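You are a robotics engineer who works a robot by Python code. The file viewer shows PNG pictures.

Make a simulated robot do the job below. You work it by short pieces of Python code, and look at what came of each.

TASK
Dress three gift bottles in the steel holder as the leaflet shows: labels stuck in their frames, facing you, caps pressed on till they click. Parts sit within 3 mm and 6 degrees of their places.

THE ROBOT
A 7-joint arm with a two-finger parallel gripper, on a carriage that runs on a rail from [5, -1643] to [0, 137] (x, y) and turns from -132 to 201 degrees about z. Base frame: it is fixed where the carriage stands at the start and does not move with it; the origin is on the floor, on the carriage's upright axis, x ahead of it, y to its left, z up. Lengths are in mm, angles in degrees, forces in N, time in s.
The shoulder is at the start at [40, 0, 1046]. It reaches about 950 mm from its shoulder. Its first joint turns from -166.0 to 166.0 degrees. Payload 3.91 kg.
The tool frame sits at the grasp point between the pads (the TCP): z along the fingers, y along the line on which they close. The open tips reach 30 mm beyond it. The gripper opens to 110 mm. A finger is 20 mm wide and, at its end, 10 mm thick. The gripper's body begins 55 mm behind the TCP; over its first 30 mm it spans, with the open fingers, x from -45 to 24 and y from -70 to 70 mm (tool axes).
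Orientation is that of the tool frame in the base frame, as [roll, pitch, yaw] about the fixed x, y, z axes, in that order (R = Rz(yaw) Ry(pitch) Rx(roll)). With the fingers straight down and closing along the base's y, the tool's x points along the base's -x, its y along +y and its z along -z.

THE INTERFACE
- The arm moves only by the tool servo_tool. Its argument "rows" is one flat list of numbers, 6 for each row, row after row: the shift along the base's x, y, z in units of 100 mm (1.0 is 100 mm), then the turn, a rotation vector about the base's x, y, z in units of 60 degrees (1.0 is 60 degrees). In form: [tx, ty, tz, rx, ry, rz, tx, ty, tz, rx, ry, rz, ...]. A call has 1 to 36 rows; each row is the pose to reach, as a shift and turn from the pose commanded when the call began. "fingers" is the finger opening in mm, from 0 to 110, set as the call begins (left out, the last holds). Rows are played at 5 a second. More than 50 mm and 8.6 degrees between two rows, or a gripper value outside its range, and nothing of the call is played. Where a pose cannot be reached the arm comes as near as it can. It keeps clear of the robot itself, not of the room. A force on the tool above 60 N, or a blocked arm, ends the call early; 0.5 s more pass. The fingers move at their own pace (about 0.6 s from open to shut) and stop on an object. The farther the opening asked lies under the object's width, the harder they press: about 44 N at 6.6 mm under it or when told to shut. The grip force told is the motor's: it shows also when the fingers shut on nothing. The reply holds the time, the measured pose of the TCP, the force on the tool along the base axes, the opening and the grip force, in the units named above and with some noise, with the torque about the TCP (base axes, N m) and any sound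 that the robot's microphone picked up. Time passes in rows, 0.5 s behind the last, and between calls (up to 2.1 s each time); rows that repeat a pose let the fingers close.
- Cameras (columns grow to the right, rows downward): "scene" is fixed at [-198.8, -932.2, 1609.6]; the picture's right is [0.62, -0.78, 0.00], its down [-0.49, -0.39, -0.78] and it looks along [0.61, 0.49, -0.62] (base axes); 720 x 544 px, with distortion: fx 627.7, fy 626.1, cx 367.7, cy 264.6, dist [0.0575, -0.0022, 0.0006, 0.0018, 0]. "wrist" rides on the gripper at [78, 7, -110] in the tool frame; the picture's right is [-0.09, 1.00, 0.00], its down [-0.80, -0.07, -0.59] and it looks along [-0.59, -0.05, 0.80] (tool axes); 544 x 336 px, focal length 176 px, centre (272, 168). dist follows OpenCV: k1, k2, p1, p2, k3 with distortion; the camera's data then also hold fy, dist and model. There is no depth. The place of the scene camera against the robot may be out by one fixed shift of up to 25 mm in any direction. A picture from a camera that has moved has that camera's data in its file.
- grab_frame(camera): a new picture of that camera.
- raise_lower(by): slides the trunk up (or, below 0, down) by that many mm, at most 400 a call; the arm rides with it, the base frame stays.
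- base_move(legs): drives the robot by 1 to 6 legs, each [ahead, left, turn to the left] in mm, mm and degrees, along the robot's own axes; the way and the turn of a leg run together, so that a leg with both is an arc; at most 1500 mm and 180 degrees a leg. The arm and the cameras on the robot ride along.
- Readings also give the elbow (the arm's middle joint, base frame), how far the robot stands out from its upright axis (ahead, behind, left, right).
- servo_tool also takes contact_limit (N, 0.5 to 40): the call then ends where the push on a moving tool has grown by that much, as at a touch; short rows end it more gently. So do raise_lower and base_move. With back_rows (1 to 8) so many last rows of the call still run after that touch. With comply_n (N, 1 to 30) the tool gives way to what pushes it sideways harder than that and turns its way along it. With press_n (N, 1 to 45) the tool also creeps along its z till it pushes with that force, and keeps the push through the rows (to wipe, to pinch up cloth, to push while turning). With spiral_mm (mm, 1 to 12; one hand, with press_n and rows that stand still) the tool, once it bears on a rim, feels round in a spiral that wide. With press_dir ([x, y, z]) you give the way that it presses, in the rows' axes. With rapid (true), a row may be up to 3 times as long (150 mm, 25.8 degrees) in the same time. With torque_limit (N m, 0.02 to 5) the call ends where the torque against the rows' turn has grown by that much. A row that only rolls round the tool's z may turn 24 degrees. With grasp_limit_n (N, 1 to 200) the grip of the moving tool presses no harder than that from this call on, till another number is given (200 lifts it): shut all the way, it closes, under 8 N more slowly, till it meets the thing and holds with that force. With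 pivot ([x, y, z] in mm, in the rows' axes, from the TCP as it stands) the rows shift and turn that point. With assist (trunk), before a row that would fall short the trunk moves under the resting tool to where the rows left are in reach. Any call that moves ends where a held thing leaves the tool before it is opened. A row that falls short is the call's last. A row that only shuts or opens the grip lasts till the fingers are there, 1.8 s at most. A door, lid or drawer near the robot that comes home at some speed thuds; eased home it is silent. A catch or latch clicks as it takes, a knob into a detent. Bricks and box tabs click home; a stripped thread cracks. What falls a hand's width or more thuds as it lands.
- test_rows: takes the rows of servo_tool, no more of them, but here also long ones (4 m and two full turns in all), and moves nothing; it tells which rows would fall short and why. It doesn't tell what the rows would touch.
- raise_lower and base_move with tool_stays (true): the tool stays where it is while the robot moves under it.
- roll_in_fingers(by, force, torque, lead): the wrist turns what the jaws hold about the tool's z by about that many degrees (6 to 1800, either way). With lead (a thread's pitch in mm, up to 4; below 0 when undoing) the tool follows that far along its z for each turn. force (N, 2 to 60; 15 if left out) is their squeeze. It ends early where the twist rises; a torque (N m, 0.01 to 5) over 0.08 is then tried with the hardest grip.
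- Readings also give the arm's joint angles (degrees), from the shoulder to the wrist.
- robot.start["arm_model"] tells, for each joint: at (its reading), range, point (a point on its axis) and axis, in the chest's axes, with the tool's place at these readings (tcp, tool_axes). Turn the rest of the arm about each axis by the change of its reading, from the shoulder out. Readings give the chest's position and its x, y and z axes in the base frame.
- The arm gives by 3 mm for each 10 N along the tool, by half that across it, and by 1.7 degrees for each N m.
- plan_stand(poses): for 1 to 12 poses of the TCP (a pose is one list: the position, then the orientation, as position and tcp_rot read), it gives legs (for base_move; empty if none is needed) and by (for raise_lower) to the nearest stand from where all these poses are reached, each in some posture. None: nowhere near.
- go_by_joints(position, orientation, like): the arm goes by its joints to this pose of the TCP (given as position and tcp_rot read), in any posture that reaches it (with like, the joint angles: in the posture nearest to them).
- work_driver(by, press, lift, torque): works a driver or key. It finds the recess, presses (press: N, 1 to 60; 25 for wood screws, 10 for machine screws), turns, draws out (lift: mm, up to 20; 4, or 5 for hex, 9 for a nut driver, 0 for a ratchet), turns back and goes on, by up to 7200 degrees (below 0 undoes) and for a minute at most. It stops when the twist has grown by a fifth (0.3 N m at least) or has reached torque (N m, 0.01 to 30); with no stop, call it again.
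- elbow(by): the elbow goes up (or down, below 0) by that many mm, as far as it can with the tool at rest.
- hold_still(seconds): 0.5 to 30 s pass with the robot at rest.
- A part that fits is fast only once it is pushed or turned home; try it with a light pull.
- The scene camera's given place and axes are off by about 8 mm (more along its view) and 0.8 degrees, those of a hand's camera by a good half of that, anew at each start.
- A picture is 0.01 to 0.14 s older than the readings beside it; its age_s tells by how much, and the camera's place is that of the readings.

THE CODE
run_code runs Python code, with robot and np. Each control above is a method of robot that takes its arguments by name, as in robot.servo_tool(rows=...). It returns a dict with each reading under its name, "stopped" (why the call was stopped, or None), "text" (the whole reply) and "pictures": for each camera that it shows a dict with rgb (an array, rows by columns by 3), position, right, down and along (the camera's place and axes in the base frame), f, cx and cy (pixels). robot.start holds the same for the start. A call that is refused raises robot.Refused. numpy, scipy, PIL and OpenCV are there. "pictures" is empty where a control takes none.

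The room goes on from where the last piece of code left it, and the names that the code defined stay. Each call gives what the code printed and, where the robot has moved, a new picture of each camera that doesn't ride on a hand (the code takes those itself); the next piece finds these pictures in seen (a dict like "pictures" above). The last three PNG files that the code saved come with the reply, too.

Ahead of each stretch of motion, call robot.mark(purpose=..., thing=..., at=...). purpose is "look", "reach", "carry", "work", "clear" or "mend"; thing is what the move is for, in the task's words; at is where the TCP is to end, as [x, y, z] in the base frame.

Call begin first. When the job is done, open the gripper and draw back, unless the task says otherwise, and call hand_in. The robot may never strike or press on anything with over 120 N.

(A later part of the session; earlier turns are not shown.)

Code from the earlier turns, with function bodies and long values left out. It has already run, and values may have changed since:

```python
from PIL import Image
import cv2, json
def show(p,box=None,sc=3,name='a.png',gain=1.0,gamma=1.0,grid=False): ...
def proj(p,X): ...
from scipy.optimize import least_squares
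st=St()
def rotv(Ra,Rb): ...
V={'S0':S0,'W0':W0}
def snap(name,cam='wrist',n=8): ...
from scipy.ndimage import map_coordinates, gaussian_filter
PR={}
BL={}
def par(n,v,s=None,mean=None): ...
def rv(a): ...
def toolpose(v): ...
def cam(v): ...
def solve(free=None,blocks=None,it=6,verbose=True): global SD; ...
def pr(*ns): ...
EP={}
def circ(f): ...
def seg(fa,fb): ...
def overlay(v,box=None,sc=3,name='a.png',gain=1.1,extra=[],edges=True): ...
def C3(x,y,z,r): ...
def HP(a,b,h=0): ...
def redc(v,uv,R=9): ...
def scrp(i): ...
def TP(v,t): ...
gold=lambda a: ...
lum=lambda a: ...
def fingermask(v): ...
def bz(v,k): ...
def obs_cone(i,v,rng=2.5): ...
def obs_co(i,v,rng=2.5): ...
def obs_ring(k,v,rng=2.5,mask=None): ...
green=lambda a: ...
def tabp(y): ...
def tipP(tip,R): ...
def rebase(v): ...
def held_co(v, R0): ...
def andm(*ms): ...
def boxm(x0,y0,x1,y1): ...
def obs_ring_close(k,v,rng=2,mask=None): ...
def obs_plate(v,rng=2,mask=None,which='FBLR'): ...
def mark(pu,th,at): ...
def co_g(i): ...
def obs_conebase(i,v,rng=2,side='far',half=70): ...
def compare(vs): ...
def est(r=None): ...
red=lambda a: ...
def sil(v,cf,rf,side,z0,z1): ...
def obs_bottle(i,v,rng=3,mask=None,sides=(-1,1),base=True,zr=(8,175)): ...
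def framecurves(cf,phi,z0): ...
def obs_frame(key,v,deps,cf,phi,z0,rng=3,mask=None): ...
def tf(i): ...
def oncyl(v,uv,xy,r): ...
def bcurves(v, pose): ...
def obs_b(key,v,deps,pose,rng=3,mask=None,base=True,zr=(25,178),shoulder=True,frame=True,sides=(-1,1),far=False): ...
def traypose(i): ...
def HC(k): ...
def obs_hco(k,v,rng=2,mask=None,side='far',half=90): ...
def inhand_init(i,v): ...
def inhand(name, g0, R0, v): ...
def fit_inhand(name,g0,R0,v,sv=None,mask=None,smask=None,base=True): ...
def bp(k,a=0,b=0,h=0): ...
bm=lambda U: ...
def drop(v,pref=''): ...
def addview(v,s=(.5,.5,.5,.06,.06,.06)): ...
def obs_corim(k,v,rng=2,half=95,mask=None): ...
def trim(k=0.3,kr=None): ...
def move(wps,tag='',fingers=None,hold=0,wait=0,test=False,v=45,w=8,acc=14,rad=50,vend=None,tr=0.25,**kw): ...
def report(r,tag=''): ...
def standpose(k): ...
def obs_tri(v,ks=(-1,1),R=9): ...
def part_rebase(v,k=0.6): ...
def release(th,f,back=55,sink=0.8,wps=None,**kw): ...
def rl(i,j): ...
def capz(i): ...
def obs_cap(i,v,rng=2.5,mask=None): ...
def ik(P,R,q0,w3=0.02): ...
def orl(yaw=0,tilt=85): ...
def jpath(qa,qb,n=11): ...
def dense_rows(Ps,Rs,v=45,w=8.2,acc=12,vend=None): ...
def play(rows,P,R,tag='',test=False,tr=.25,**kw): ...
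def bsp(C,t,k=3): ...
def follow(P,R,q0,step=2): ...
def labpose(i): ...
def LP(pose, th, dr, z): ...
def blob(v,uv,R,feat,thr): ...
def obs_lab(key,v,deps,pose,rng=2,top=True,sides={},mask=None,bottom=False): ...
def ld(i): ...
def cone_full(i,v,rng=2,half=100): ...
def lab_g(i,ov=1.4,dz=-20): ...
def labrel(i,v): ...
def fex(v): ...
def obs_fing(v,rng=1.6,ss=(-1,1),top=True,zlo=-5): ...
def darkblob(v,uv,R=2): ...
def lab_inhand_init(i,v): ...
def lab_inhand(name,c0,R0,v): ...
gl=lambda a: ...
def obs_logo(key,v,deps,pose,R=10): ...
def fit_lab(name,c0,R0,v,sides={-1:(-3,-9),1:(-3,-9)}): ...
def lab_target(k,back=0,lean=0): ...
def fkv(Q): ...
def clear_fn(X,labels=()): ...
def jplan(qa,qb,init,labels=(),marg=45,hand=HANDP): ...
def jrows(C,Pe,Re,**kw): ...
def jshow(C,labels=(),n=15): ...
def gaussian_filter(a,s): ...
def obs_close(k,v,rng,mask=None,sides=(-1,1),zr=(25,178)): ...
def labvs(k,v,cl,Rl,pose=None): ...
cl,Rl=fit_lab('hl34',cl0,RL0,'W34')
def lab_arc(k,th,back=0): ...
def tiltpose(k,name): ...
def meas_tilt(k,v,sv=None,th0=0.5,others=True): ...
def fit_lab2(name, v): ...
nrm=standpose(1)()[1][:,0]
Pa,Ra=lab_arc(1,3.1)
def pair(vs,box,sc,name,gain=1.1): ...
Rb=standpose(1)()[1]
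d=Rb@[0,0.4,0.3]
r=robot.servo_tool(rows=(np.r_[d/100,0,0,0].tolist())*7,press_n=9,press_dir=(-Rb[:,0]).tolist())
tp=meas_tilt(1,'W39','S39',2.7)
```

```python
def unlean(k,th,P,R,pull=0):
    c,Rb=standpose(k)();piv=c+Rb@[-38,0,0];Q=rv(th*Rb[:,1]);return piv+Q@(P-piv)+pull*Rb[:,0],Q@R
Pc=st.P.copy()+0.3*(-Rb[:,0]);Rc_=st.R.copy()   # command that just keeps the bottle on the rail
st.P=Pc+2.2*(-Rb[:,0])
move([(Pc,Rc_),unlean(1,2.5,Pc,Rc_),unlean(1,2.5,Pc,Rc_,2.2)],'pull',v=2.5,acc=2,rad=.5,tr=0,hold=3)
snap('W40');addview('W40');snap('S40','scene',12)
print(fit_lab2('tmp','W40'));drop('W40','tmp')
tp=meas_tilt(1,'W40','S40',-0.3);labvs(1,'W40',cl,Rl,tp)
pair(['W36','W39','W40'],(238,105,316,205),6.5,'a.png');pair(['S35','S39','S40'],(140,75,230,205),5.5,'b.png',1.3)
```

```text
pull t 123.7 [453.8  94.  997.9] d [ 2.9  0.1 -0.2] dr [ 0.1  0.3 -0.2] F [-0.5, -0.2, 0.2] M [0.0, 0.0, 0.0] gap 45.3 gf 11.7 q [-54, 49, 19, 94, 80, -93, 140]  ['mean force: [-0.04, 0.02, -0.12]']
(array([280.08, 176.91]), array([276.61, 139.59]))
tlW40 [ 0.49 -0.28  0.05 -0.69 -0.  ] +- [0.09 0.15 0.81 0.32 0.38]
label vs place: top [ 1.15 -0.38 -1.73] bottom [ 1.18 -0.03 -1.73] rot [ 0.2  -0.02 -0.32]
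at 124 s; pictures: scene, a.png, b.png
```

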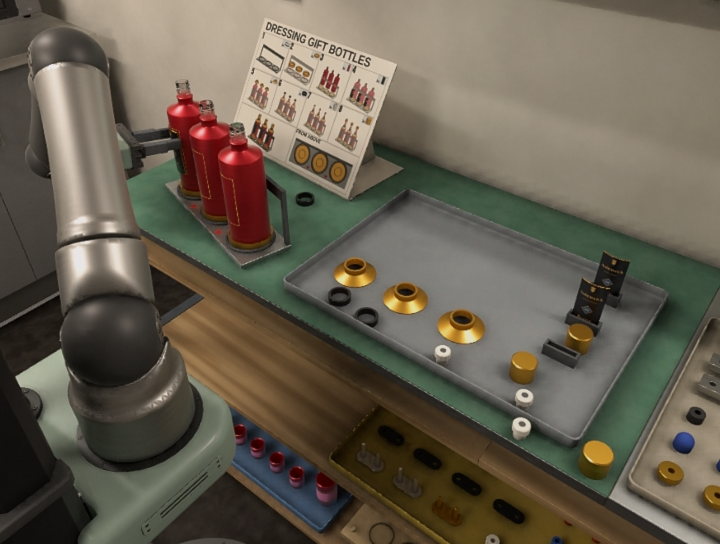

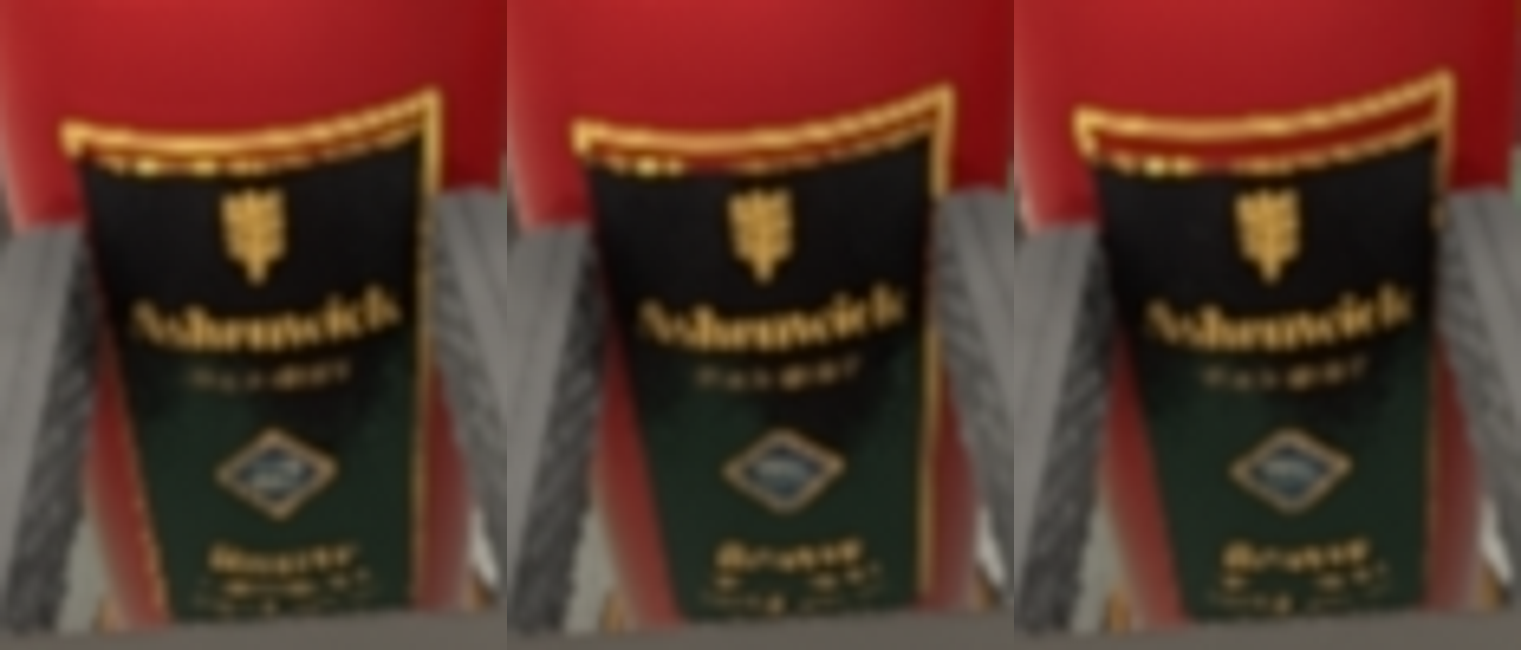

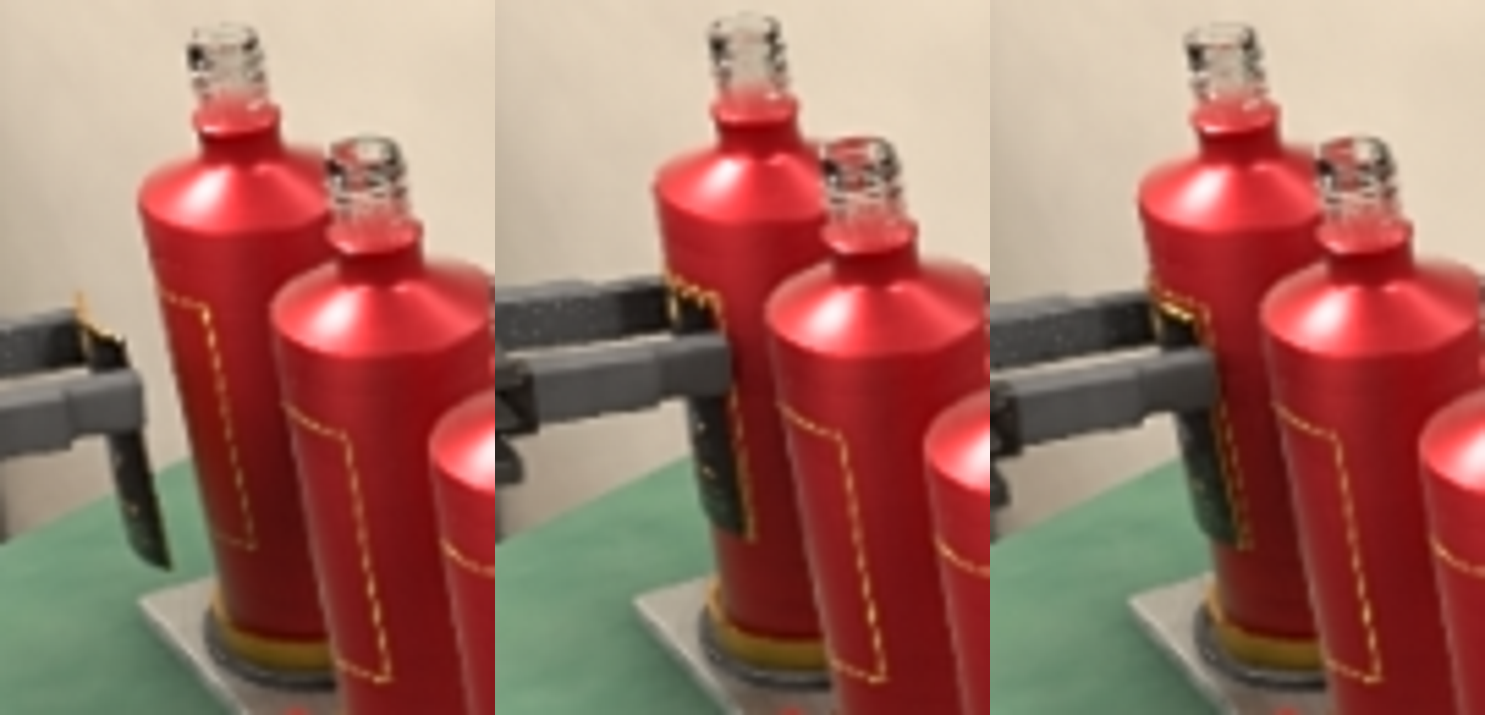

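```python
def retire(k):
    # freeze old observations of bottle k on a copy of its parameters
    for key in [key for key in BL if 'sb%d'%k in BL[key][0]]: BL.pop(key);EP.pop(key,None)
for key in [key for key in BL if key.startswith(('tl','hl','tmp'))]: BL.pop(key);EP.pop(key,None)
old=PR['sb1'].copy();retire(1);par('sb1',old+[1.5,0,0],[2,1,1.5])
for rng in(2.5,1.5):
    obs_close(1,'W40',rng,boxm(249,124,304,210));obs_close(0,'W40',rng,lambda U:(U[:,0]>335),sides=(1,))
    obs_b('sb1','S40',['sb1','H','hbz'],standpose(1),rng,mask=lambda U:U[:,1]<126,base=False,frame=False,sides=(-1,))
    solve(free=['sb1','v_W40'],verbose=False)
print(old);pr('sb1','v_W40');labvs(1,'W40',cl,Rl)
def shift(a,b,box):
    A,B=[lum(V[v]['rgb'][box[1]:box[3],box[0]:box[2]]).astype(np.float32) for v in(a,b)]
    M=np.eye(2,3,dtype=np.float32);cv2.findTransformECC(A,B,M,cv2.MOTION_TRANSLATION,(3,100,1e-6),None,1);return M[:,2].round(2)
print('holder',shift('S30','S40',(230,245,295,272)),shift('S30','S40',(186,198,202,212)),'coaster',shift('S30','S40',(178,186,198,197)),'neck',shift('S30','S40',(165,78,196,118)))
overlay('W40',(190,0,544,210),4,'a.png',1.0)
```

```text
[ -0.17653128   0.59956688 163.14699073]
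sb1 [  2.77  -0.89 163.15] +- [0.17 0.18 1.5 ]
v_W40 [ 0.1   0.2   0.33  0.01 -0.03 -0.09] +- [0.17 0.2  0.11 0.05 0.05 0.05]
label vs place: top [ 2.58 -0.2  -1.21] bottom [ 3.45 -0.23 -1.21] rot [-0.01 -0.52 -0.29]
holder [-0.03  0.02] [-0.4 -0.2] coaster [ 0.79 -0.04] neck [ 0.61 -0.08]
at 124 s; pictures: a.png
```

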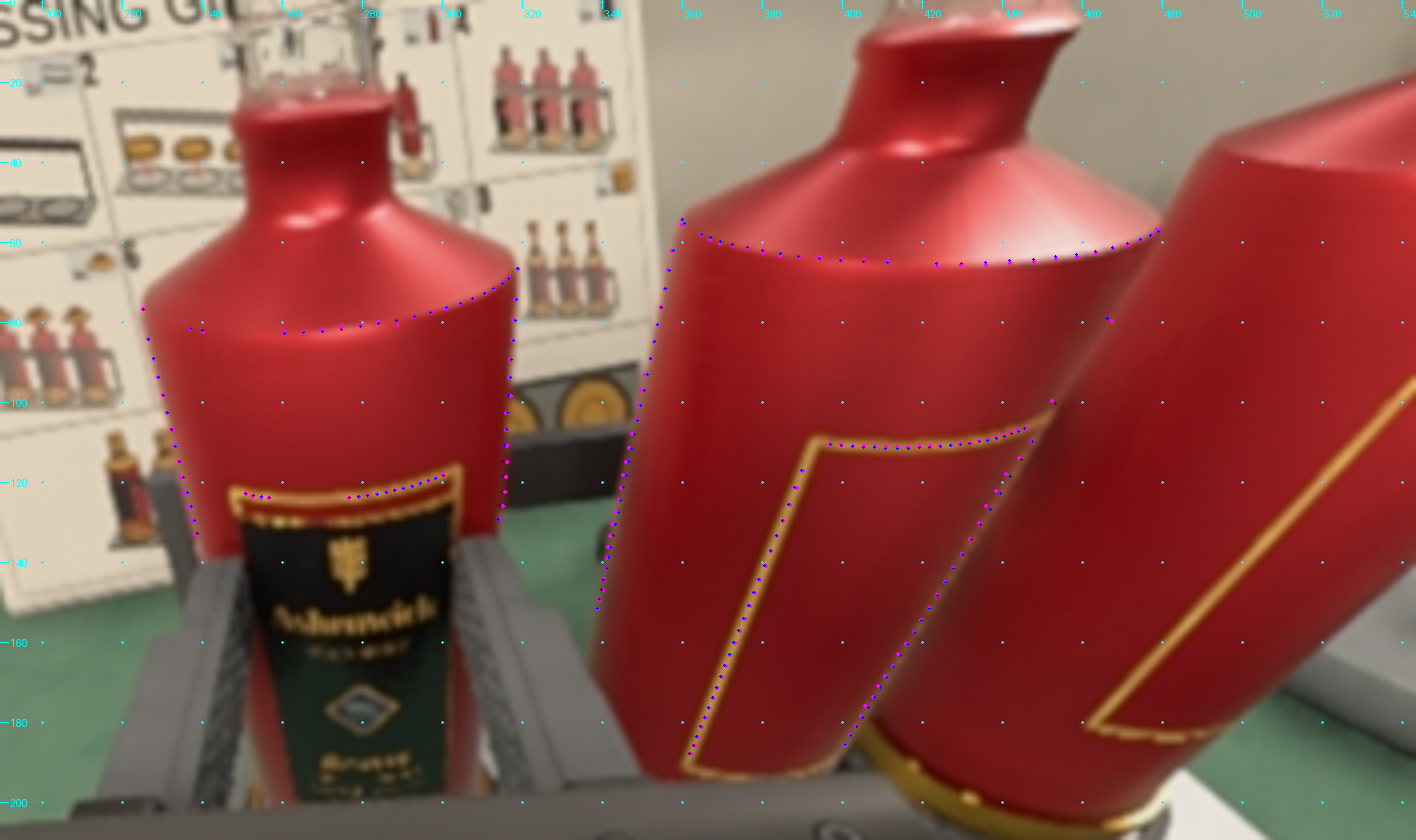

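```python
def lab_lead(k,back,lead,dz=0,th=0):
    P,R=lab_target(k,back);c,Rb=standpose(k)();P=P+[0,0,dz];tip=P+30*R[:,2];Q=rv(lead*Rb[:,1]);P,R=tip+Q@(P-tip),Q@R
    if th: piv=c+Rb@[-38,0,0];Q=rv(-th*Rb[:,1]);P,R=piv+Q@(P-piv),Q@R
    return P,R
st.P=toolpose('W40')[0]-[.6,.2,0];st.R=rv(.6*rotv(st.R,toolpose('W40')[1]))@st.R
mark('mend','first label',lab_target(1)[0])
move([lab_lead(1,11,2)],'back',v=6,acc=4,tr=0)
snap('W41');addview('W41')
for rng in(2.5,1.5):
    obs_close(1,'W41',rng,boxm(249,122,304,210));obs_close(0,'W41',rng,lambda U:(U[:,0]>335)&(U[:,0]<440),sides=(1,));solve(free=['v_W41'],verbose=False)
labvs(1,'W41',cl,Rl)
part_rebase('W41',0.3)
move([lab_lead(1,-0.8,2)],'touch',v=3,acc=3,vend=(5,1.5),tr=0,hold=3)
snap('W42');addview('W42');snap('S42','scene',12)
print(fit_lab2('tmp','W42'));drop('W42','tmp')
tp=meas_tilt(1,'W42','S42',0.3);labvs(1,'W42',cl,Rl,tp)
pair(['W36','W40','W42'],(238,105,316,205),6.5,'a.png');pair(['S36','S40','S42'],(140,75,230,205),5.5,'b.png',1.3)
```

```text
back t 124.6 [446.3  96.4 998. ] d [ 1.7  0.9 -0.4] dr [0.  0.1 0.4] F [-0.1, 0.4, -0.5] M [0.0, -0.01, 0.0] gap 45.3 gf 11.5 q [-55, 50, 18, 94, 79, -94, 141]  
label vs place: top [11.3  -0.76 -0.23] bottom [ 8.1  -0.86 -0.18] rot [-0.06  1.91  0.34]
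touch t 126.5 [456.5  93.4 997.9] d [ 0.5  1.2 -0.4] dr [0.1 0.2 0.3] F [-1.3, 0.5, 1.1] M [0.03, 0.06, -0.01] gap 45.3 gf 11.9 q [-54, 50, 18, 94, 78, -93, 141]  ['mean force: [-2.61, 0.67, 0.66]']
(array([280.12, 177.85]), array([276.58, 139.26]))
tlW42 [ 0.36 -0.2  -0.71 -0.18 -0.08] +- [0.09 0.15 0.82 0.31 0.38]
label vs place: top [ 1.54 -0.15 -0.68] bottom [-2.08  0.03 -0.61] rot [0.13 2.16 0.95]
at 127 s; pictures: scene, a.png, b.png
```

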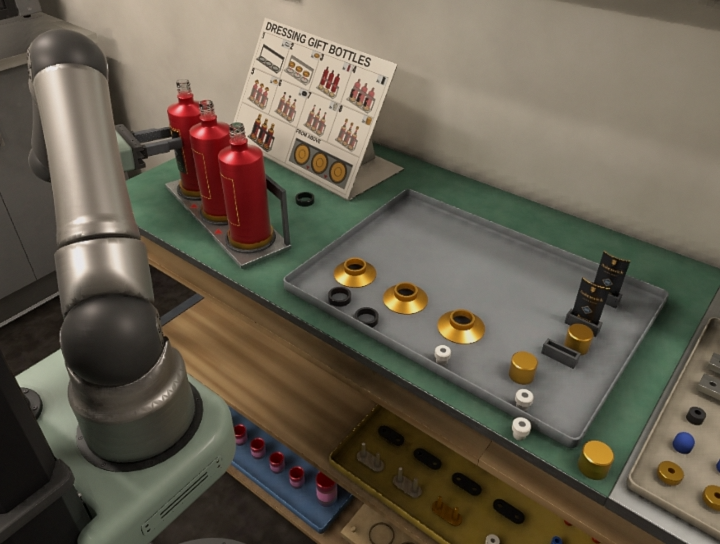

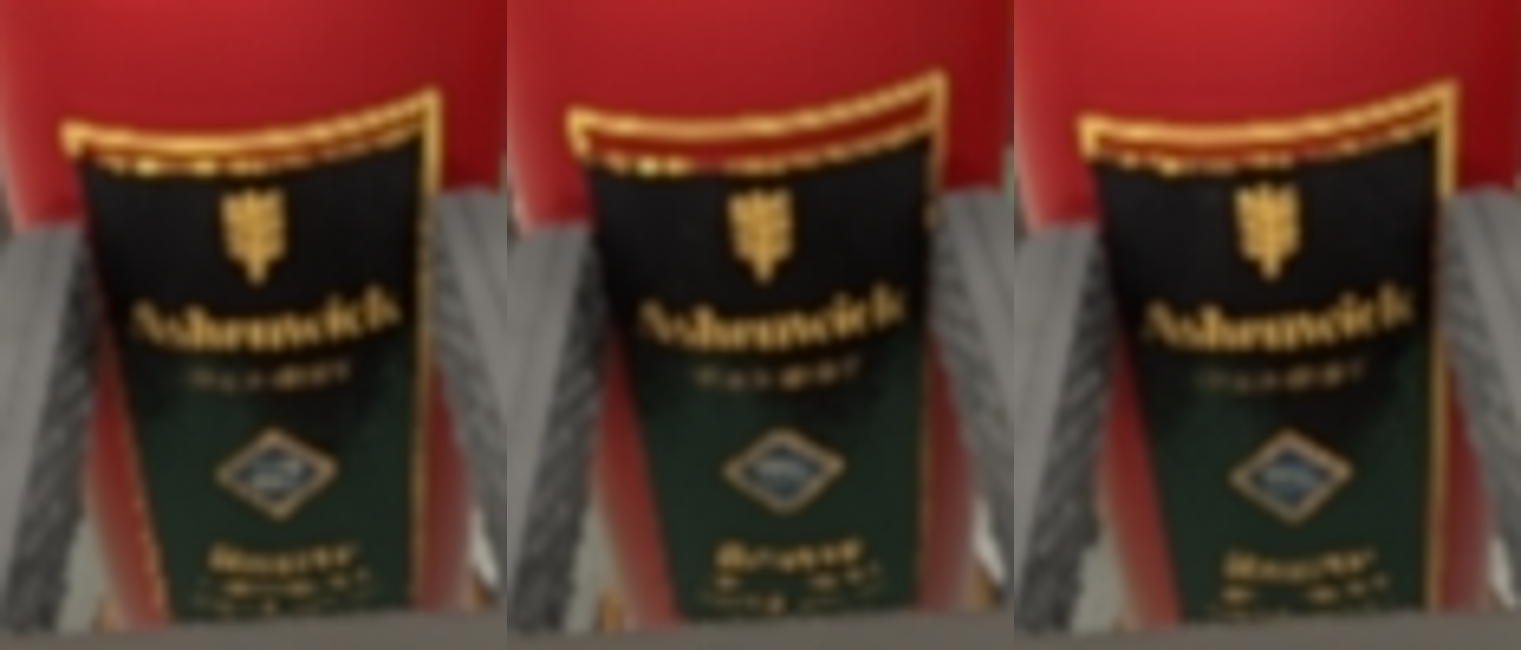

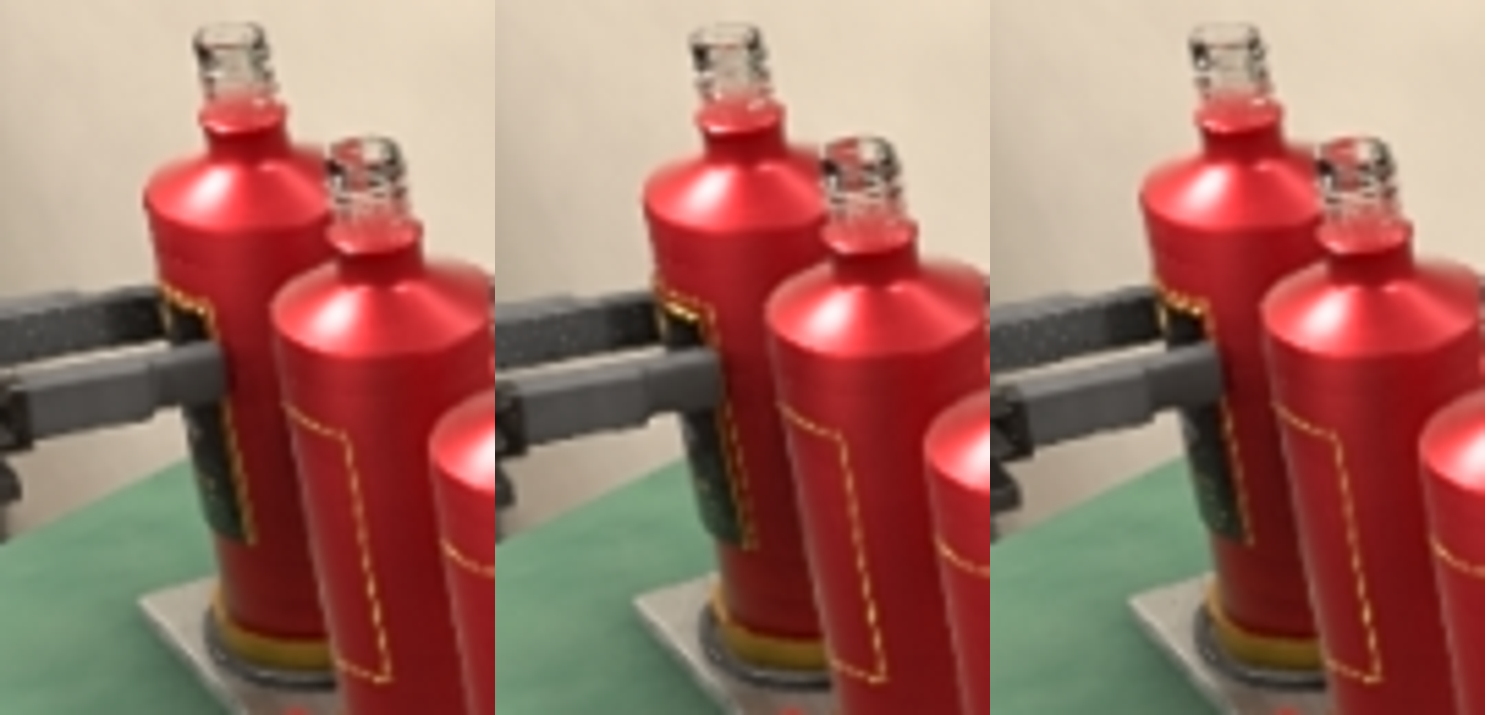

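```python
Rb=standpose(1)()[1]
mark('work','first label',st.P+3*Rb[:,0])
move([st.P+3.2*Rb[:,0]],'pull',v=1.2,acc=2,tr=0,hold=3)
snap('W43');addview('W43');snap('S43','scene',12)
print(fit_lab2('tmp','W43'));drop('W43','tmp')
print('neck',shift('S40','S42',(165,78,196,118)),shift('S40','S43',(165,78,196,118)),'frame in wrist',shift('W42','W43',(235,20,320,110)))
pair(['W40','W42','W43'],(238,105,316,205),6.5,'a.png');pair(['S40','S42','S43'],(140,75,230,205),5.5,'b.png',1.3)
```

```text
pull t 127.8 [454.2  94.3 998. ] d [ 1.3  1.2 -0.4] dr [0.1 0.2 0.4] F [0.7, -0.1, 0.2] M [0.02, 0.02, 0.01] gap 45.3 gf 11.3 q [-54, 50, 18, 94, 78, -94, 141]  ['mean force: [0.11, 0.0, -0.5]']
(array([280.11, 177.78]), array([276.57, 139.28]))
neck [ 0.64 -0.34] [-0.06 -0.02] frame in wrist [0.06 0.28]
at 128 s; pictures: scene, a.png, b.png
```

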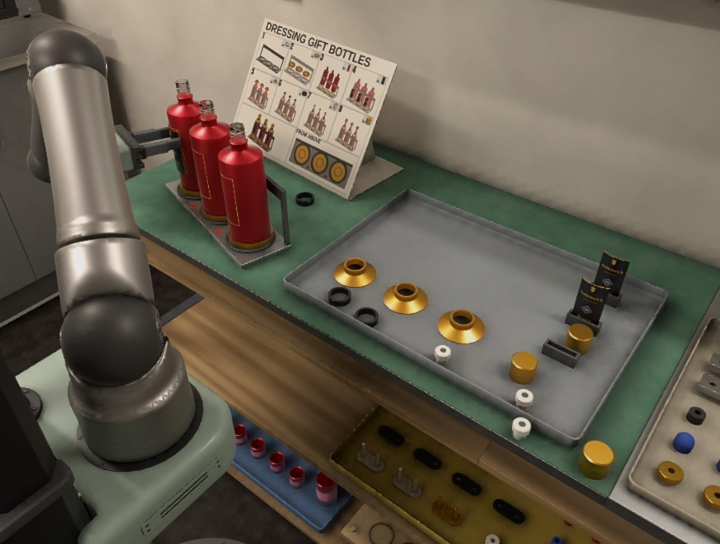

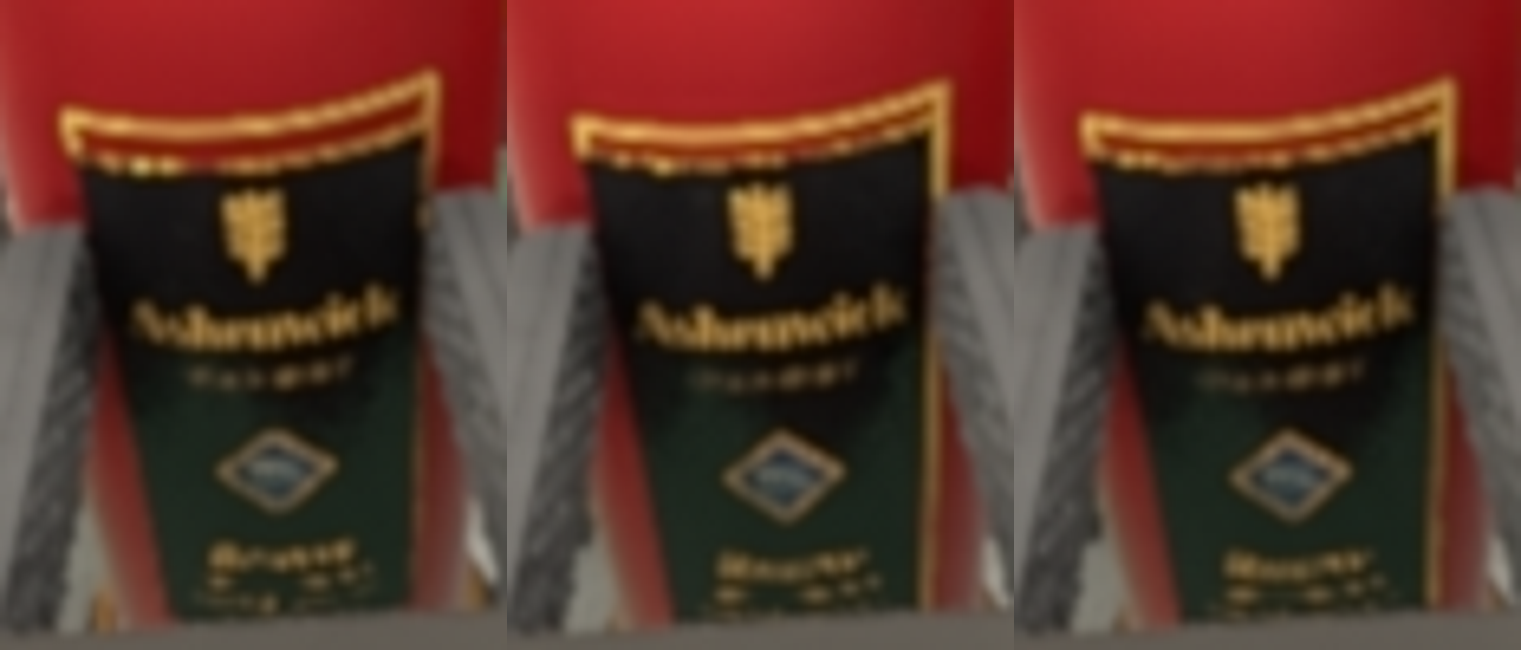

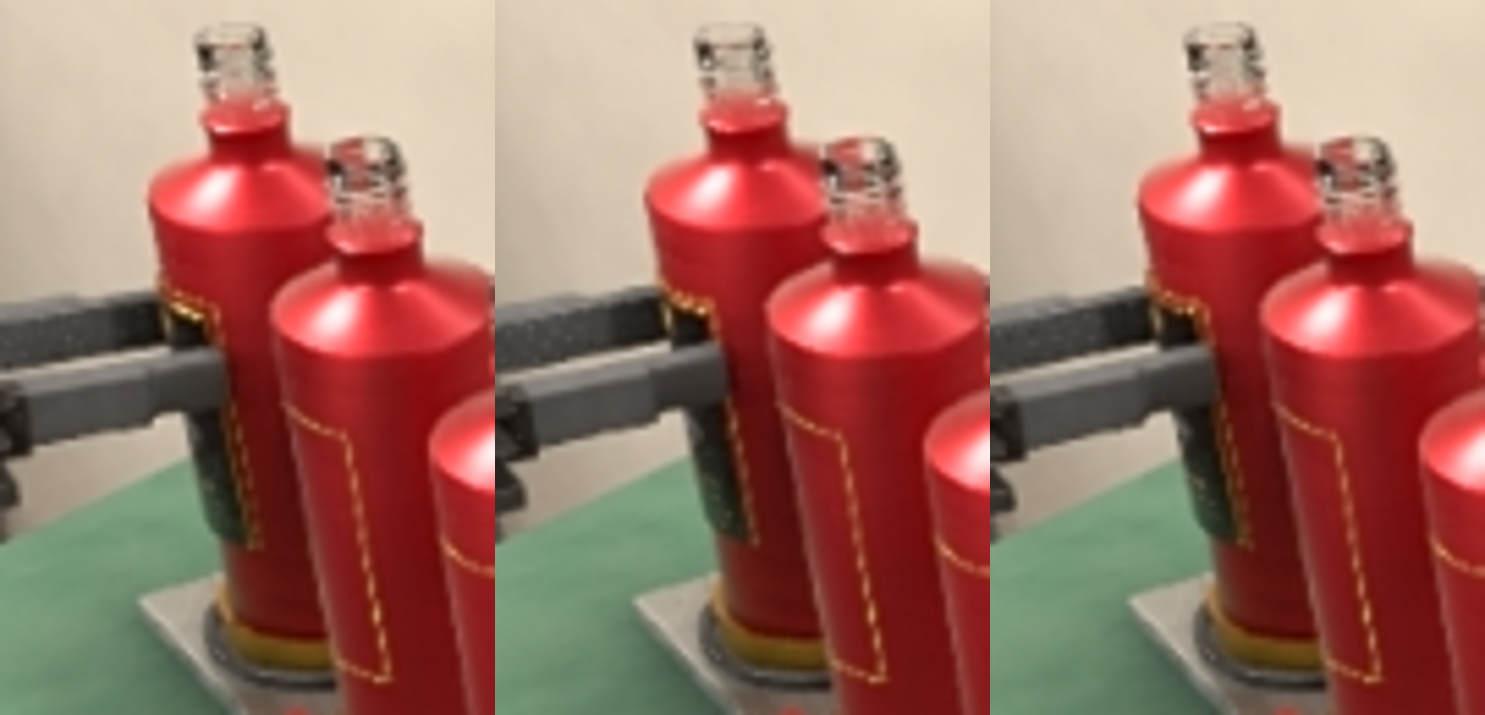

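```python
def vprof(v,u0=266,u1=282,v0=116,v1=136,ch=1):
    a=V[v]['rgb'][...,ch];vs=np.arange(v0,v1,.1);us=np.arange(u0,u1)
    return vs,np.mean([map_coordinates(a,[vs-0.06*(u-274),0*vs+u],order=3) for u in us],0)
for v in['W36','W37','W38','W39','W40','W42','W43']:
    vs,p=vprof(v);m=vs<128.2;w=np.clip(p-90,0,None)*m;vs2,p2=vprof(v,v0=78,v1=92,ch=1);g=-np.gradient(p2)
    print(v,'frame top',((vs*w).sum()/w.sum()).round(2),'shoulder',vs2[g.argmax()].round(1))
cl2,Rl2=None,None
for rng in(2.5,1.5):
    obs_close(1,'W43',rng,boxm(249,126,304,210));obs_close(0,'W43',rng,lambda U:(U[:,0]>335)&(U[:,0]<440),sides=(1,));solve(free=['v_W43'],verbose=False)
# label pose in hand from shield and diamond, relative to W34
def lab_now(v,ref='W34',c0=None,R0=None):
    c0=cl if c0 is None else c0;R0=Rl if R0 is None else R0
    a=fit_lab2('tmp',ref);drop(ref,'tmp');b=fit_lab2('tmp',v);drop(v,'tmp');d=np.r_[b[0]-a[0],b[1]-a[1]]
    def pts(x):
        par('tmp',x);w=lab_inhand('tmp',c0,R0,v)[1];return proj(cam(v),LP(w,0,0,np.array([PR['logo'][0],-10]))).ravel()
    p0=pts(np.zeros(6));sg=np.array([.4,.2,.3,.2,3,.3])
    o=least_squares(lambda x:np.r_[(pts(x)-p0-d)/.1,x/sg],np.zeros(6),diff_step=None);print(v,'label moved in hand',o.x.round(2));par('tmp',o.x)
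    return lab_inhand('tmp',c0,R0,v)[0]()
cl2,Rl2=lab_now('W43');labvs(1,'W43',cl2,Rl2);print('tip in label',Rl2.T@(np.array([0,0,30])-cl2))
```

```text
W36 frame top 126.53 shoulder 86.4
W37 frame top 128.04 shoulder 89.7
W38 frame top 126.16 shoulder 86.1
W39 frame top 126.23 shoulder 86.2
W40 frame top 124.09 shoulder 83.9
W42 frame top 125.03 shoulder 84.6
W43 frame top 124.7 shoulder 84.7
W43 label moved in hand [-0.29 -0.    0.22  0.01 -1.98 -0.  ]
label vs place: top [ 2.03 -0.86 -0.01] bottom [ 2.31 -0.94 -0.01] rot [-0.05 -0.17  0.33]
tip in label [ -1.23364653   0.06694638 -21.38859131]
at 128 s; pictures: none, as the robot has not moved
```

```python
cl,Rl=cl2,Rl2
n=Rb[:,0]
p1=st.P-2.6*n+0.6*Rb[:,1];p2=p1-4.6*n+[0,0,2.3]
move([p1,p2],'lean',v=2,acc=2,rad=.5,tr=0,hold=2)
snap('W44');addview('W44');snap('S44','scene',12)
cl2,Rl2=lab_now('W44','W43')
tp=meas_tilt(1,'W44','S44',1.8);labvs(1,'W44',cl2,Rl2,tp);print('tip in label',Rl2.T@(np.array([0,0,30])-cl2))
pair(['W39','W43','W44'],(238,105,316,205),6.5,'a.png')
```

```text
lean t 129.3 [ 458.3   92.9 1000. ] d [-1.3  2.5 -0.6] dr [-0.1  0.2  0. ] F [-4.0, 2.3, -2.4] M [0.06, 0.14, 0.04] gap 45.3 gf 10.9 q [-54, 49, 18, 94, 79, -93, 140]  ['mean force: [-3.68, 1.16, -2.83]']
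W44 label moved in hand [ 0.14  0.02 -0.1  -0.13 -1.31  0.  ]
tlW44 [ 1.34 -0.16 -1.05  0.07 -0.11] +- [0.09 0.16 0.83 0.31 0.38]
label vs place: top [0.61 0.72 0.53] bottom [0.72 1.11 0.53] rot [ 0.23 -0.06  1.  ]
tip in label [ -1.38207005   0.04388505 -21.25552933]
at 129 s; pictures: scene, a.png
```

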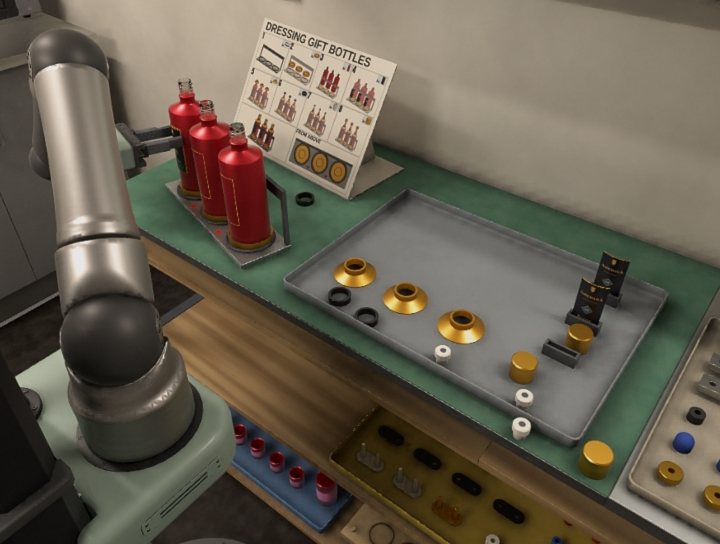

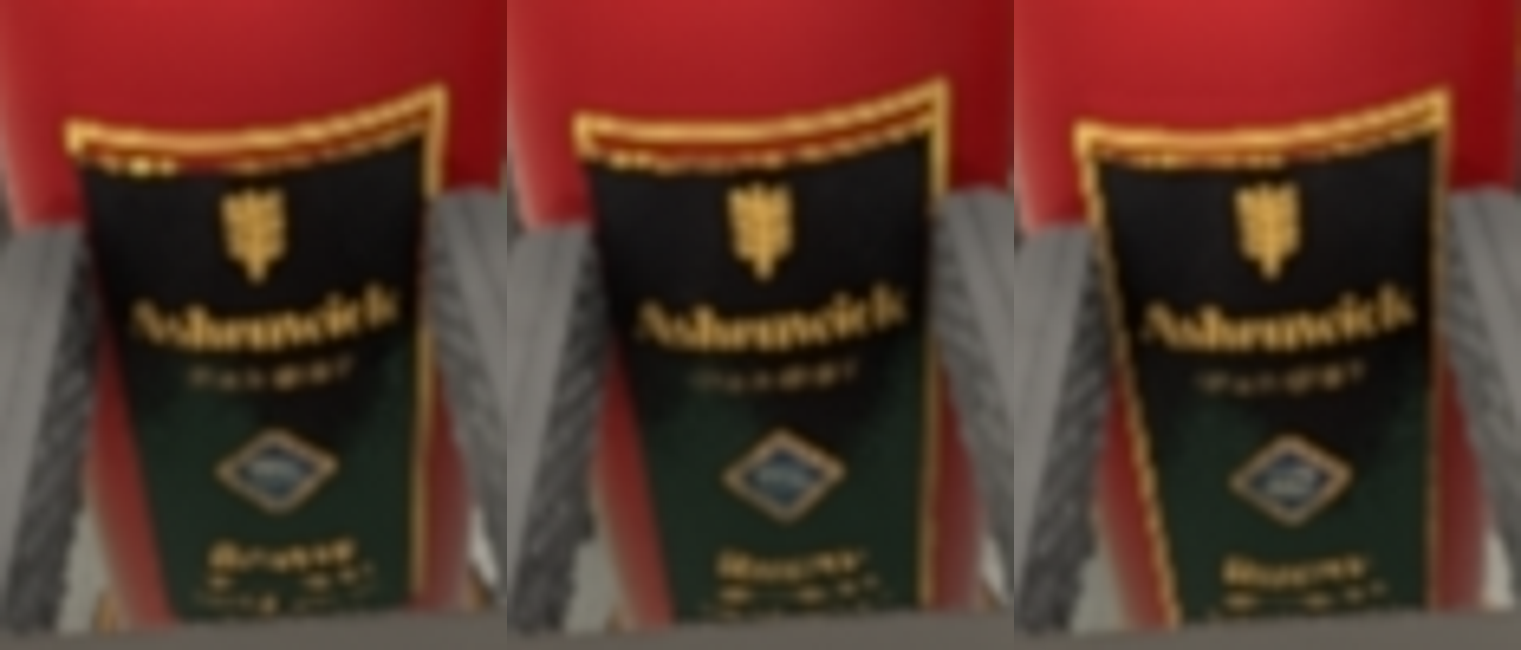

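```python
cl,Rl=cl2,Rl2
Pb=st.P.copy()
r=robot.servo_tool(rows=[0.]*6*6,press_n=12,press_dir=(-n).tolist());report(r,'press')
snap('W45');addview('W45');snap('S45','scene',12)
st.P=Pb-n*((np.linalg.norm(r['mean force'][:2])-3.85)*0.3)
print(st.P-Pb)
pe=Pb+(1.2+3.2+2.0)*n+[0,0,-2.2]
move([Pb+1.2*n,Pb+4.4*n+[0,0,-2.2],pe],'pull',v=2.5,acc=2,rad=.5,tr=0,hold=3)
snap('W46');addview('W46');snap('S46','scene',12)
print('neck',shift('S40','S44',(165,78,196,118)),shift('S40','S45',(165,78,196,118)),shift('S40','S46',(165,78,196,118)),'holder',shift('S30','S46',(230,245,295,272)))
pair(['W44','W45','W46'],(238,105,316,205),6.5,'a.png');pair(['S40','S45','S46'],(140,75,230,205),5.5,'b.png',1.3)
```

```text
press t 130.7 [ 459.5   92.9 1000.3] d [-0.   2.5 -0.3] dr [-0.1  0.5  0.5] F [-11.4, 4.2, -0.3] M [-0.01, 0.03, 0.03] gap 45.4 gf 11.4 q [-54, 49, 18, 94, 78, -93, 140]  ['mean force: [-9.81, 2.87, -1.98]']
[ 1.82927695 -0.55411808  0.        ]
pull t 132.2 [456.5  93.3 998.4] d [ 3.1  1.  -0. ] dr [-0.2  0.2  0. ] F [-1.2, 0.6, 1.0] M [-0.02, 0.02, 0.01] gap 45.0 gf 11.9 q [-54, 50, 18, 94, 79, -94, 141]  ['mean force: [-1.36, 0.77, -0.56]']
neck [ 2.14 -1.31] [ 2.22 -1.53] [ 1.03 -0.44] holder [-0.03  0.03]
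at 132 s; pictures: scene, a.png, b.png
```

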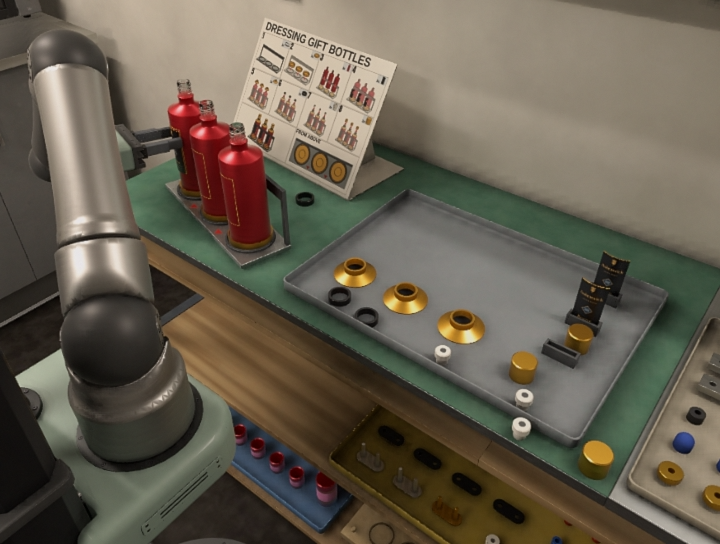

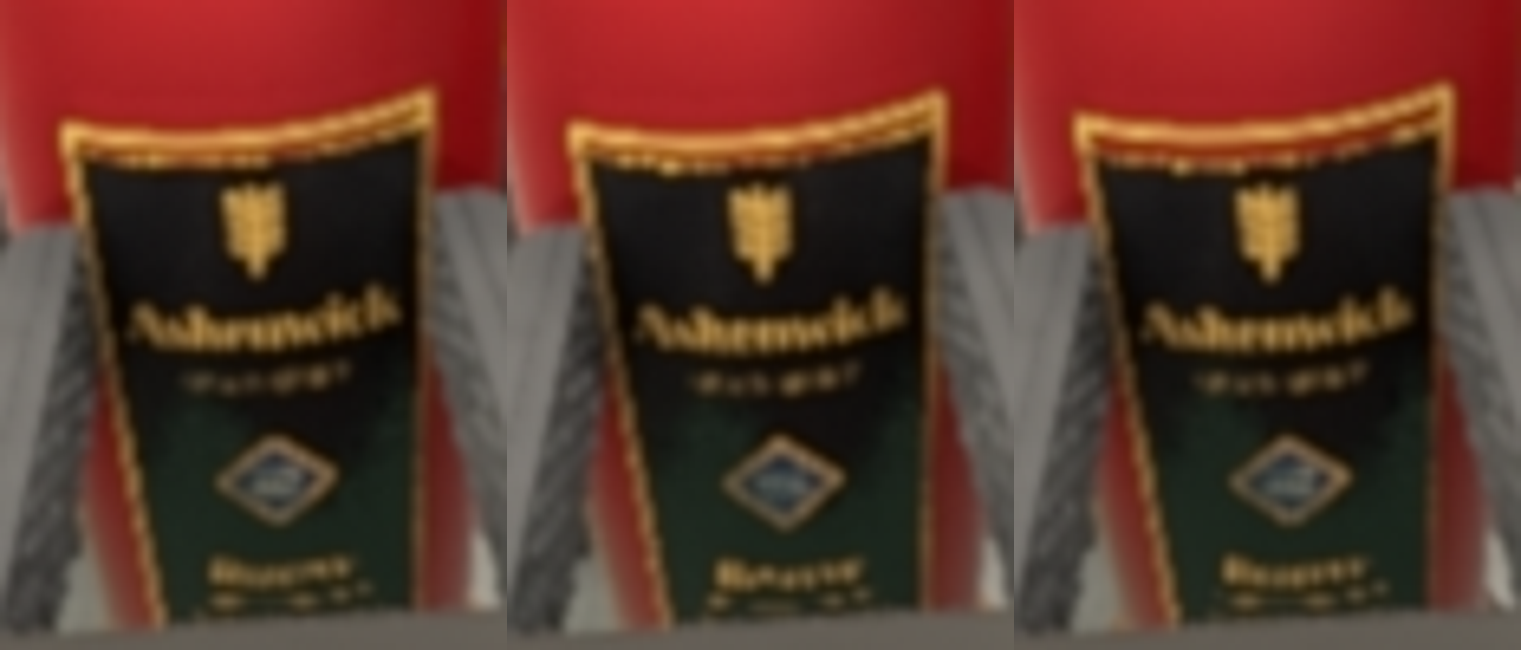

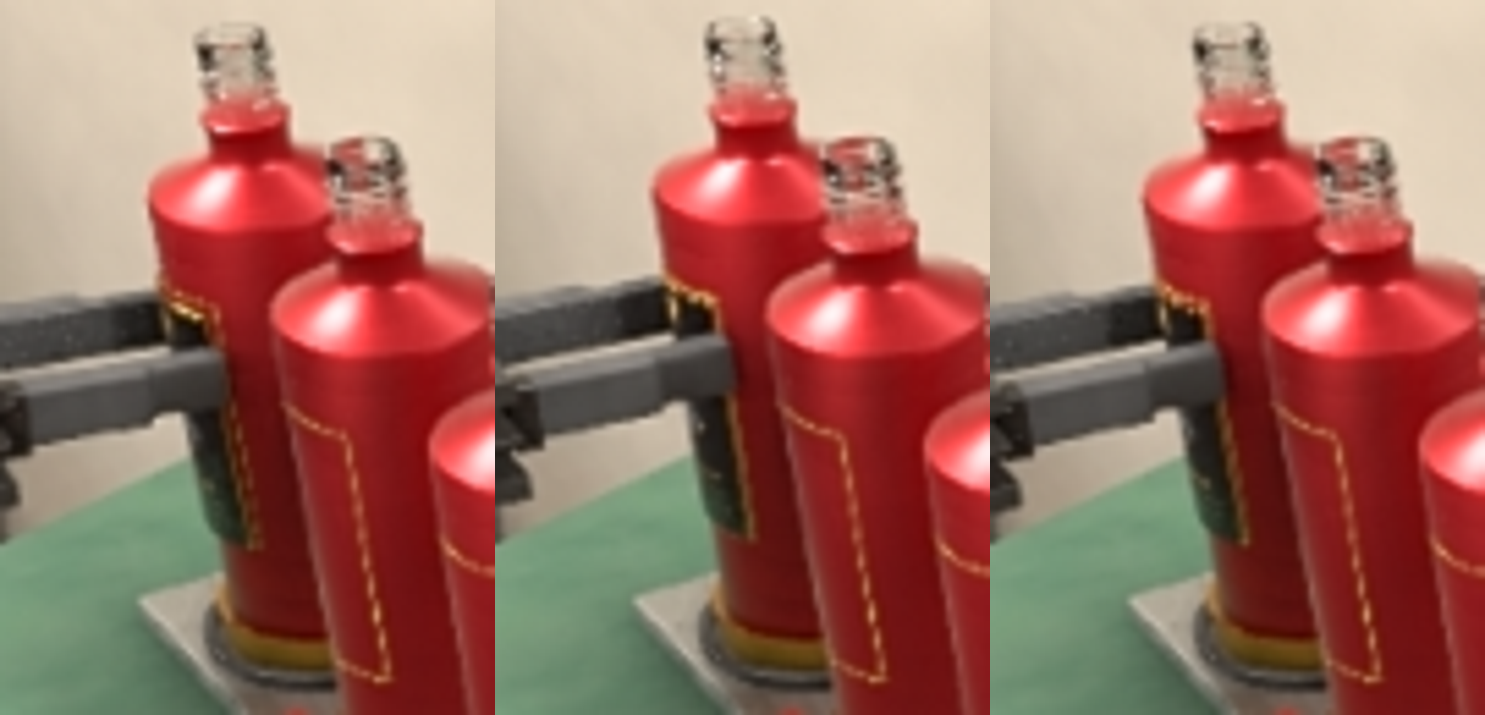

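```python
move([st.P+4.5*n+[0,0,-0.6]],'pull',v=1.5,acc=2,tr=0,hold=3)
snap('W47');addview('W47');snap('S47','scene',12)
print('neck',shift('S40','S47',(165,78,196,118)))
for v in['W44','W45','W46','W47']:
    vs,p=vprof(v);m=vs<128.0;w=np.clip(p-90,0,None)*m
    print(v,'frame top',((vs*w).sum()/w.sum()).round(2),fit_lab2('tmp',v));drop(v,'tmp')
pair(['W45','W46','W47'],(238,105,316,205),6.5,'a.png');pair(['S40','S46','S47'],(140,75,230,205),5.5,'b.png',1.3)
```

```text
pull t 133.7 [452.4  94.3 998.6] d [3.3 0.7 0.8] dr [-0.1  0.3  0.1] F [-0.1, 0.1, -0.3] M [0.0, 0.0, 0.0] gap 45.0 gf 11.4 q [-54, 50, 18, 94, 79, -94, 141]  ['mean force: [0.24, 0.07, -0.04]']
neck [-0.21  0.02]
W44 frame top 125.96 (array([280.06, 178.37]), array([276.65, 138.97]))
W45 frame top 126.29 (array([279.97, 178.77]), array([276.52, 139.25]))
W46 frame top 125.03 (array([279.97, 178.5 ]), array([276.48, 139.26]))
W47 frame top 124.67 (array([279.94, 178.43]), array([276.51, 139.31]))
at 134 s; pictures: scene, a.png, b.png
```

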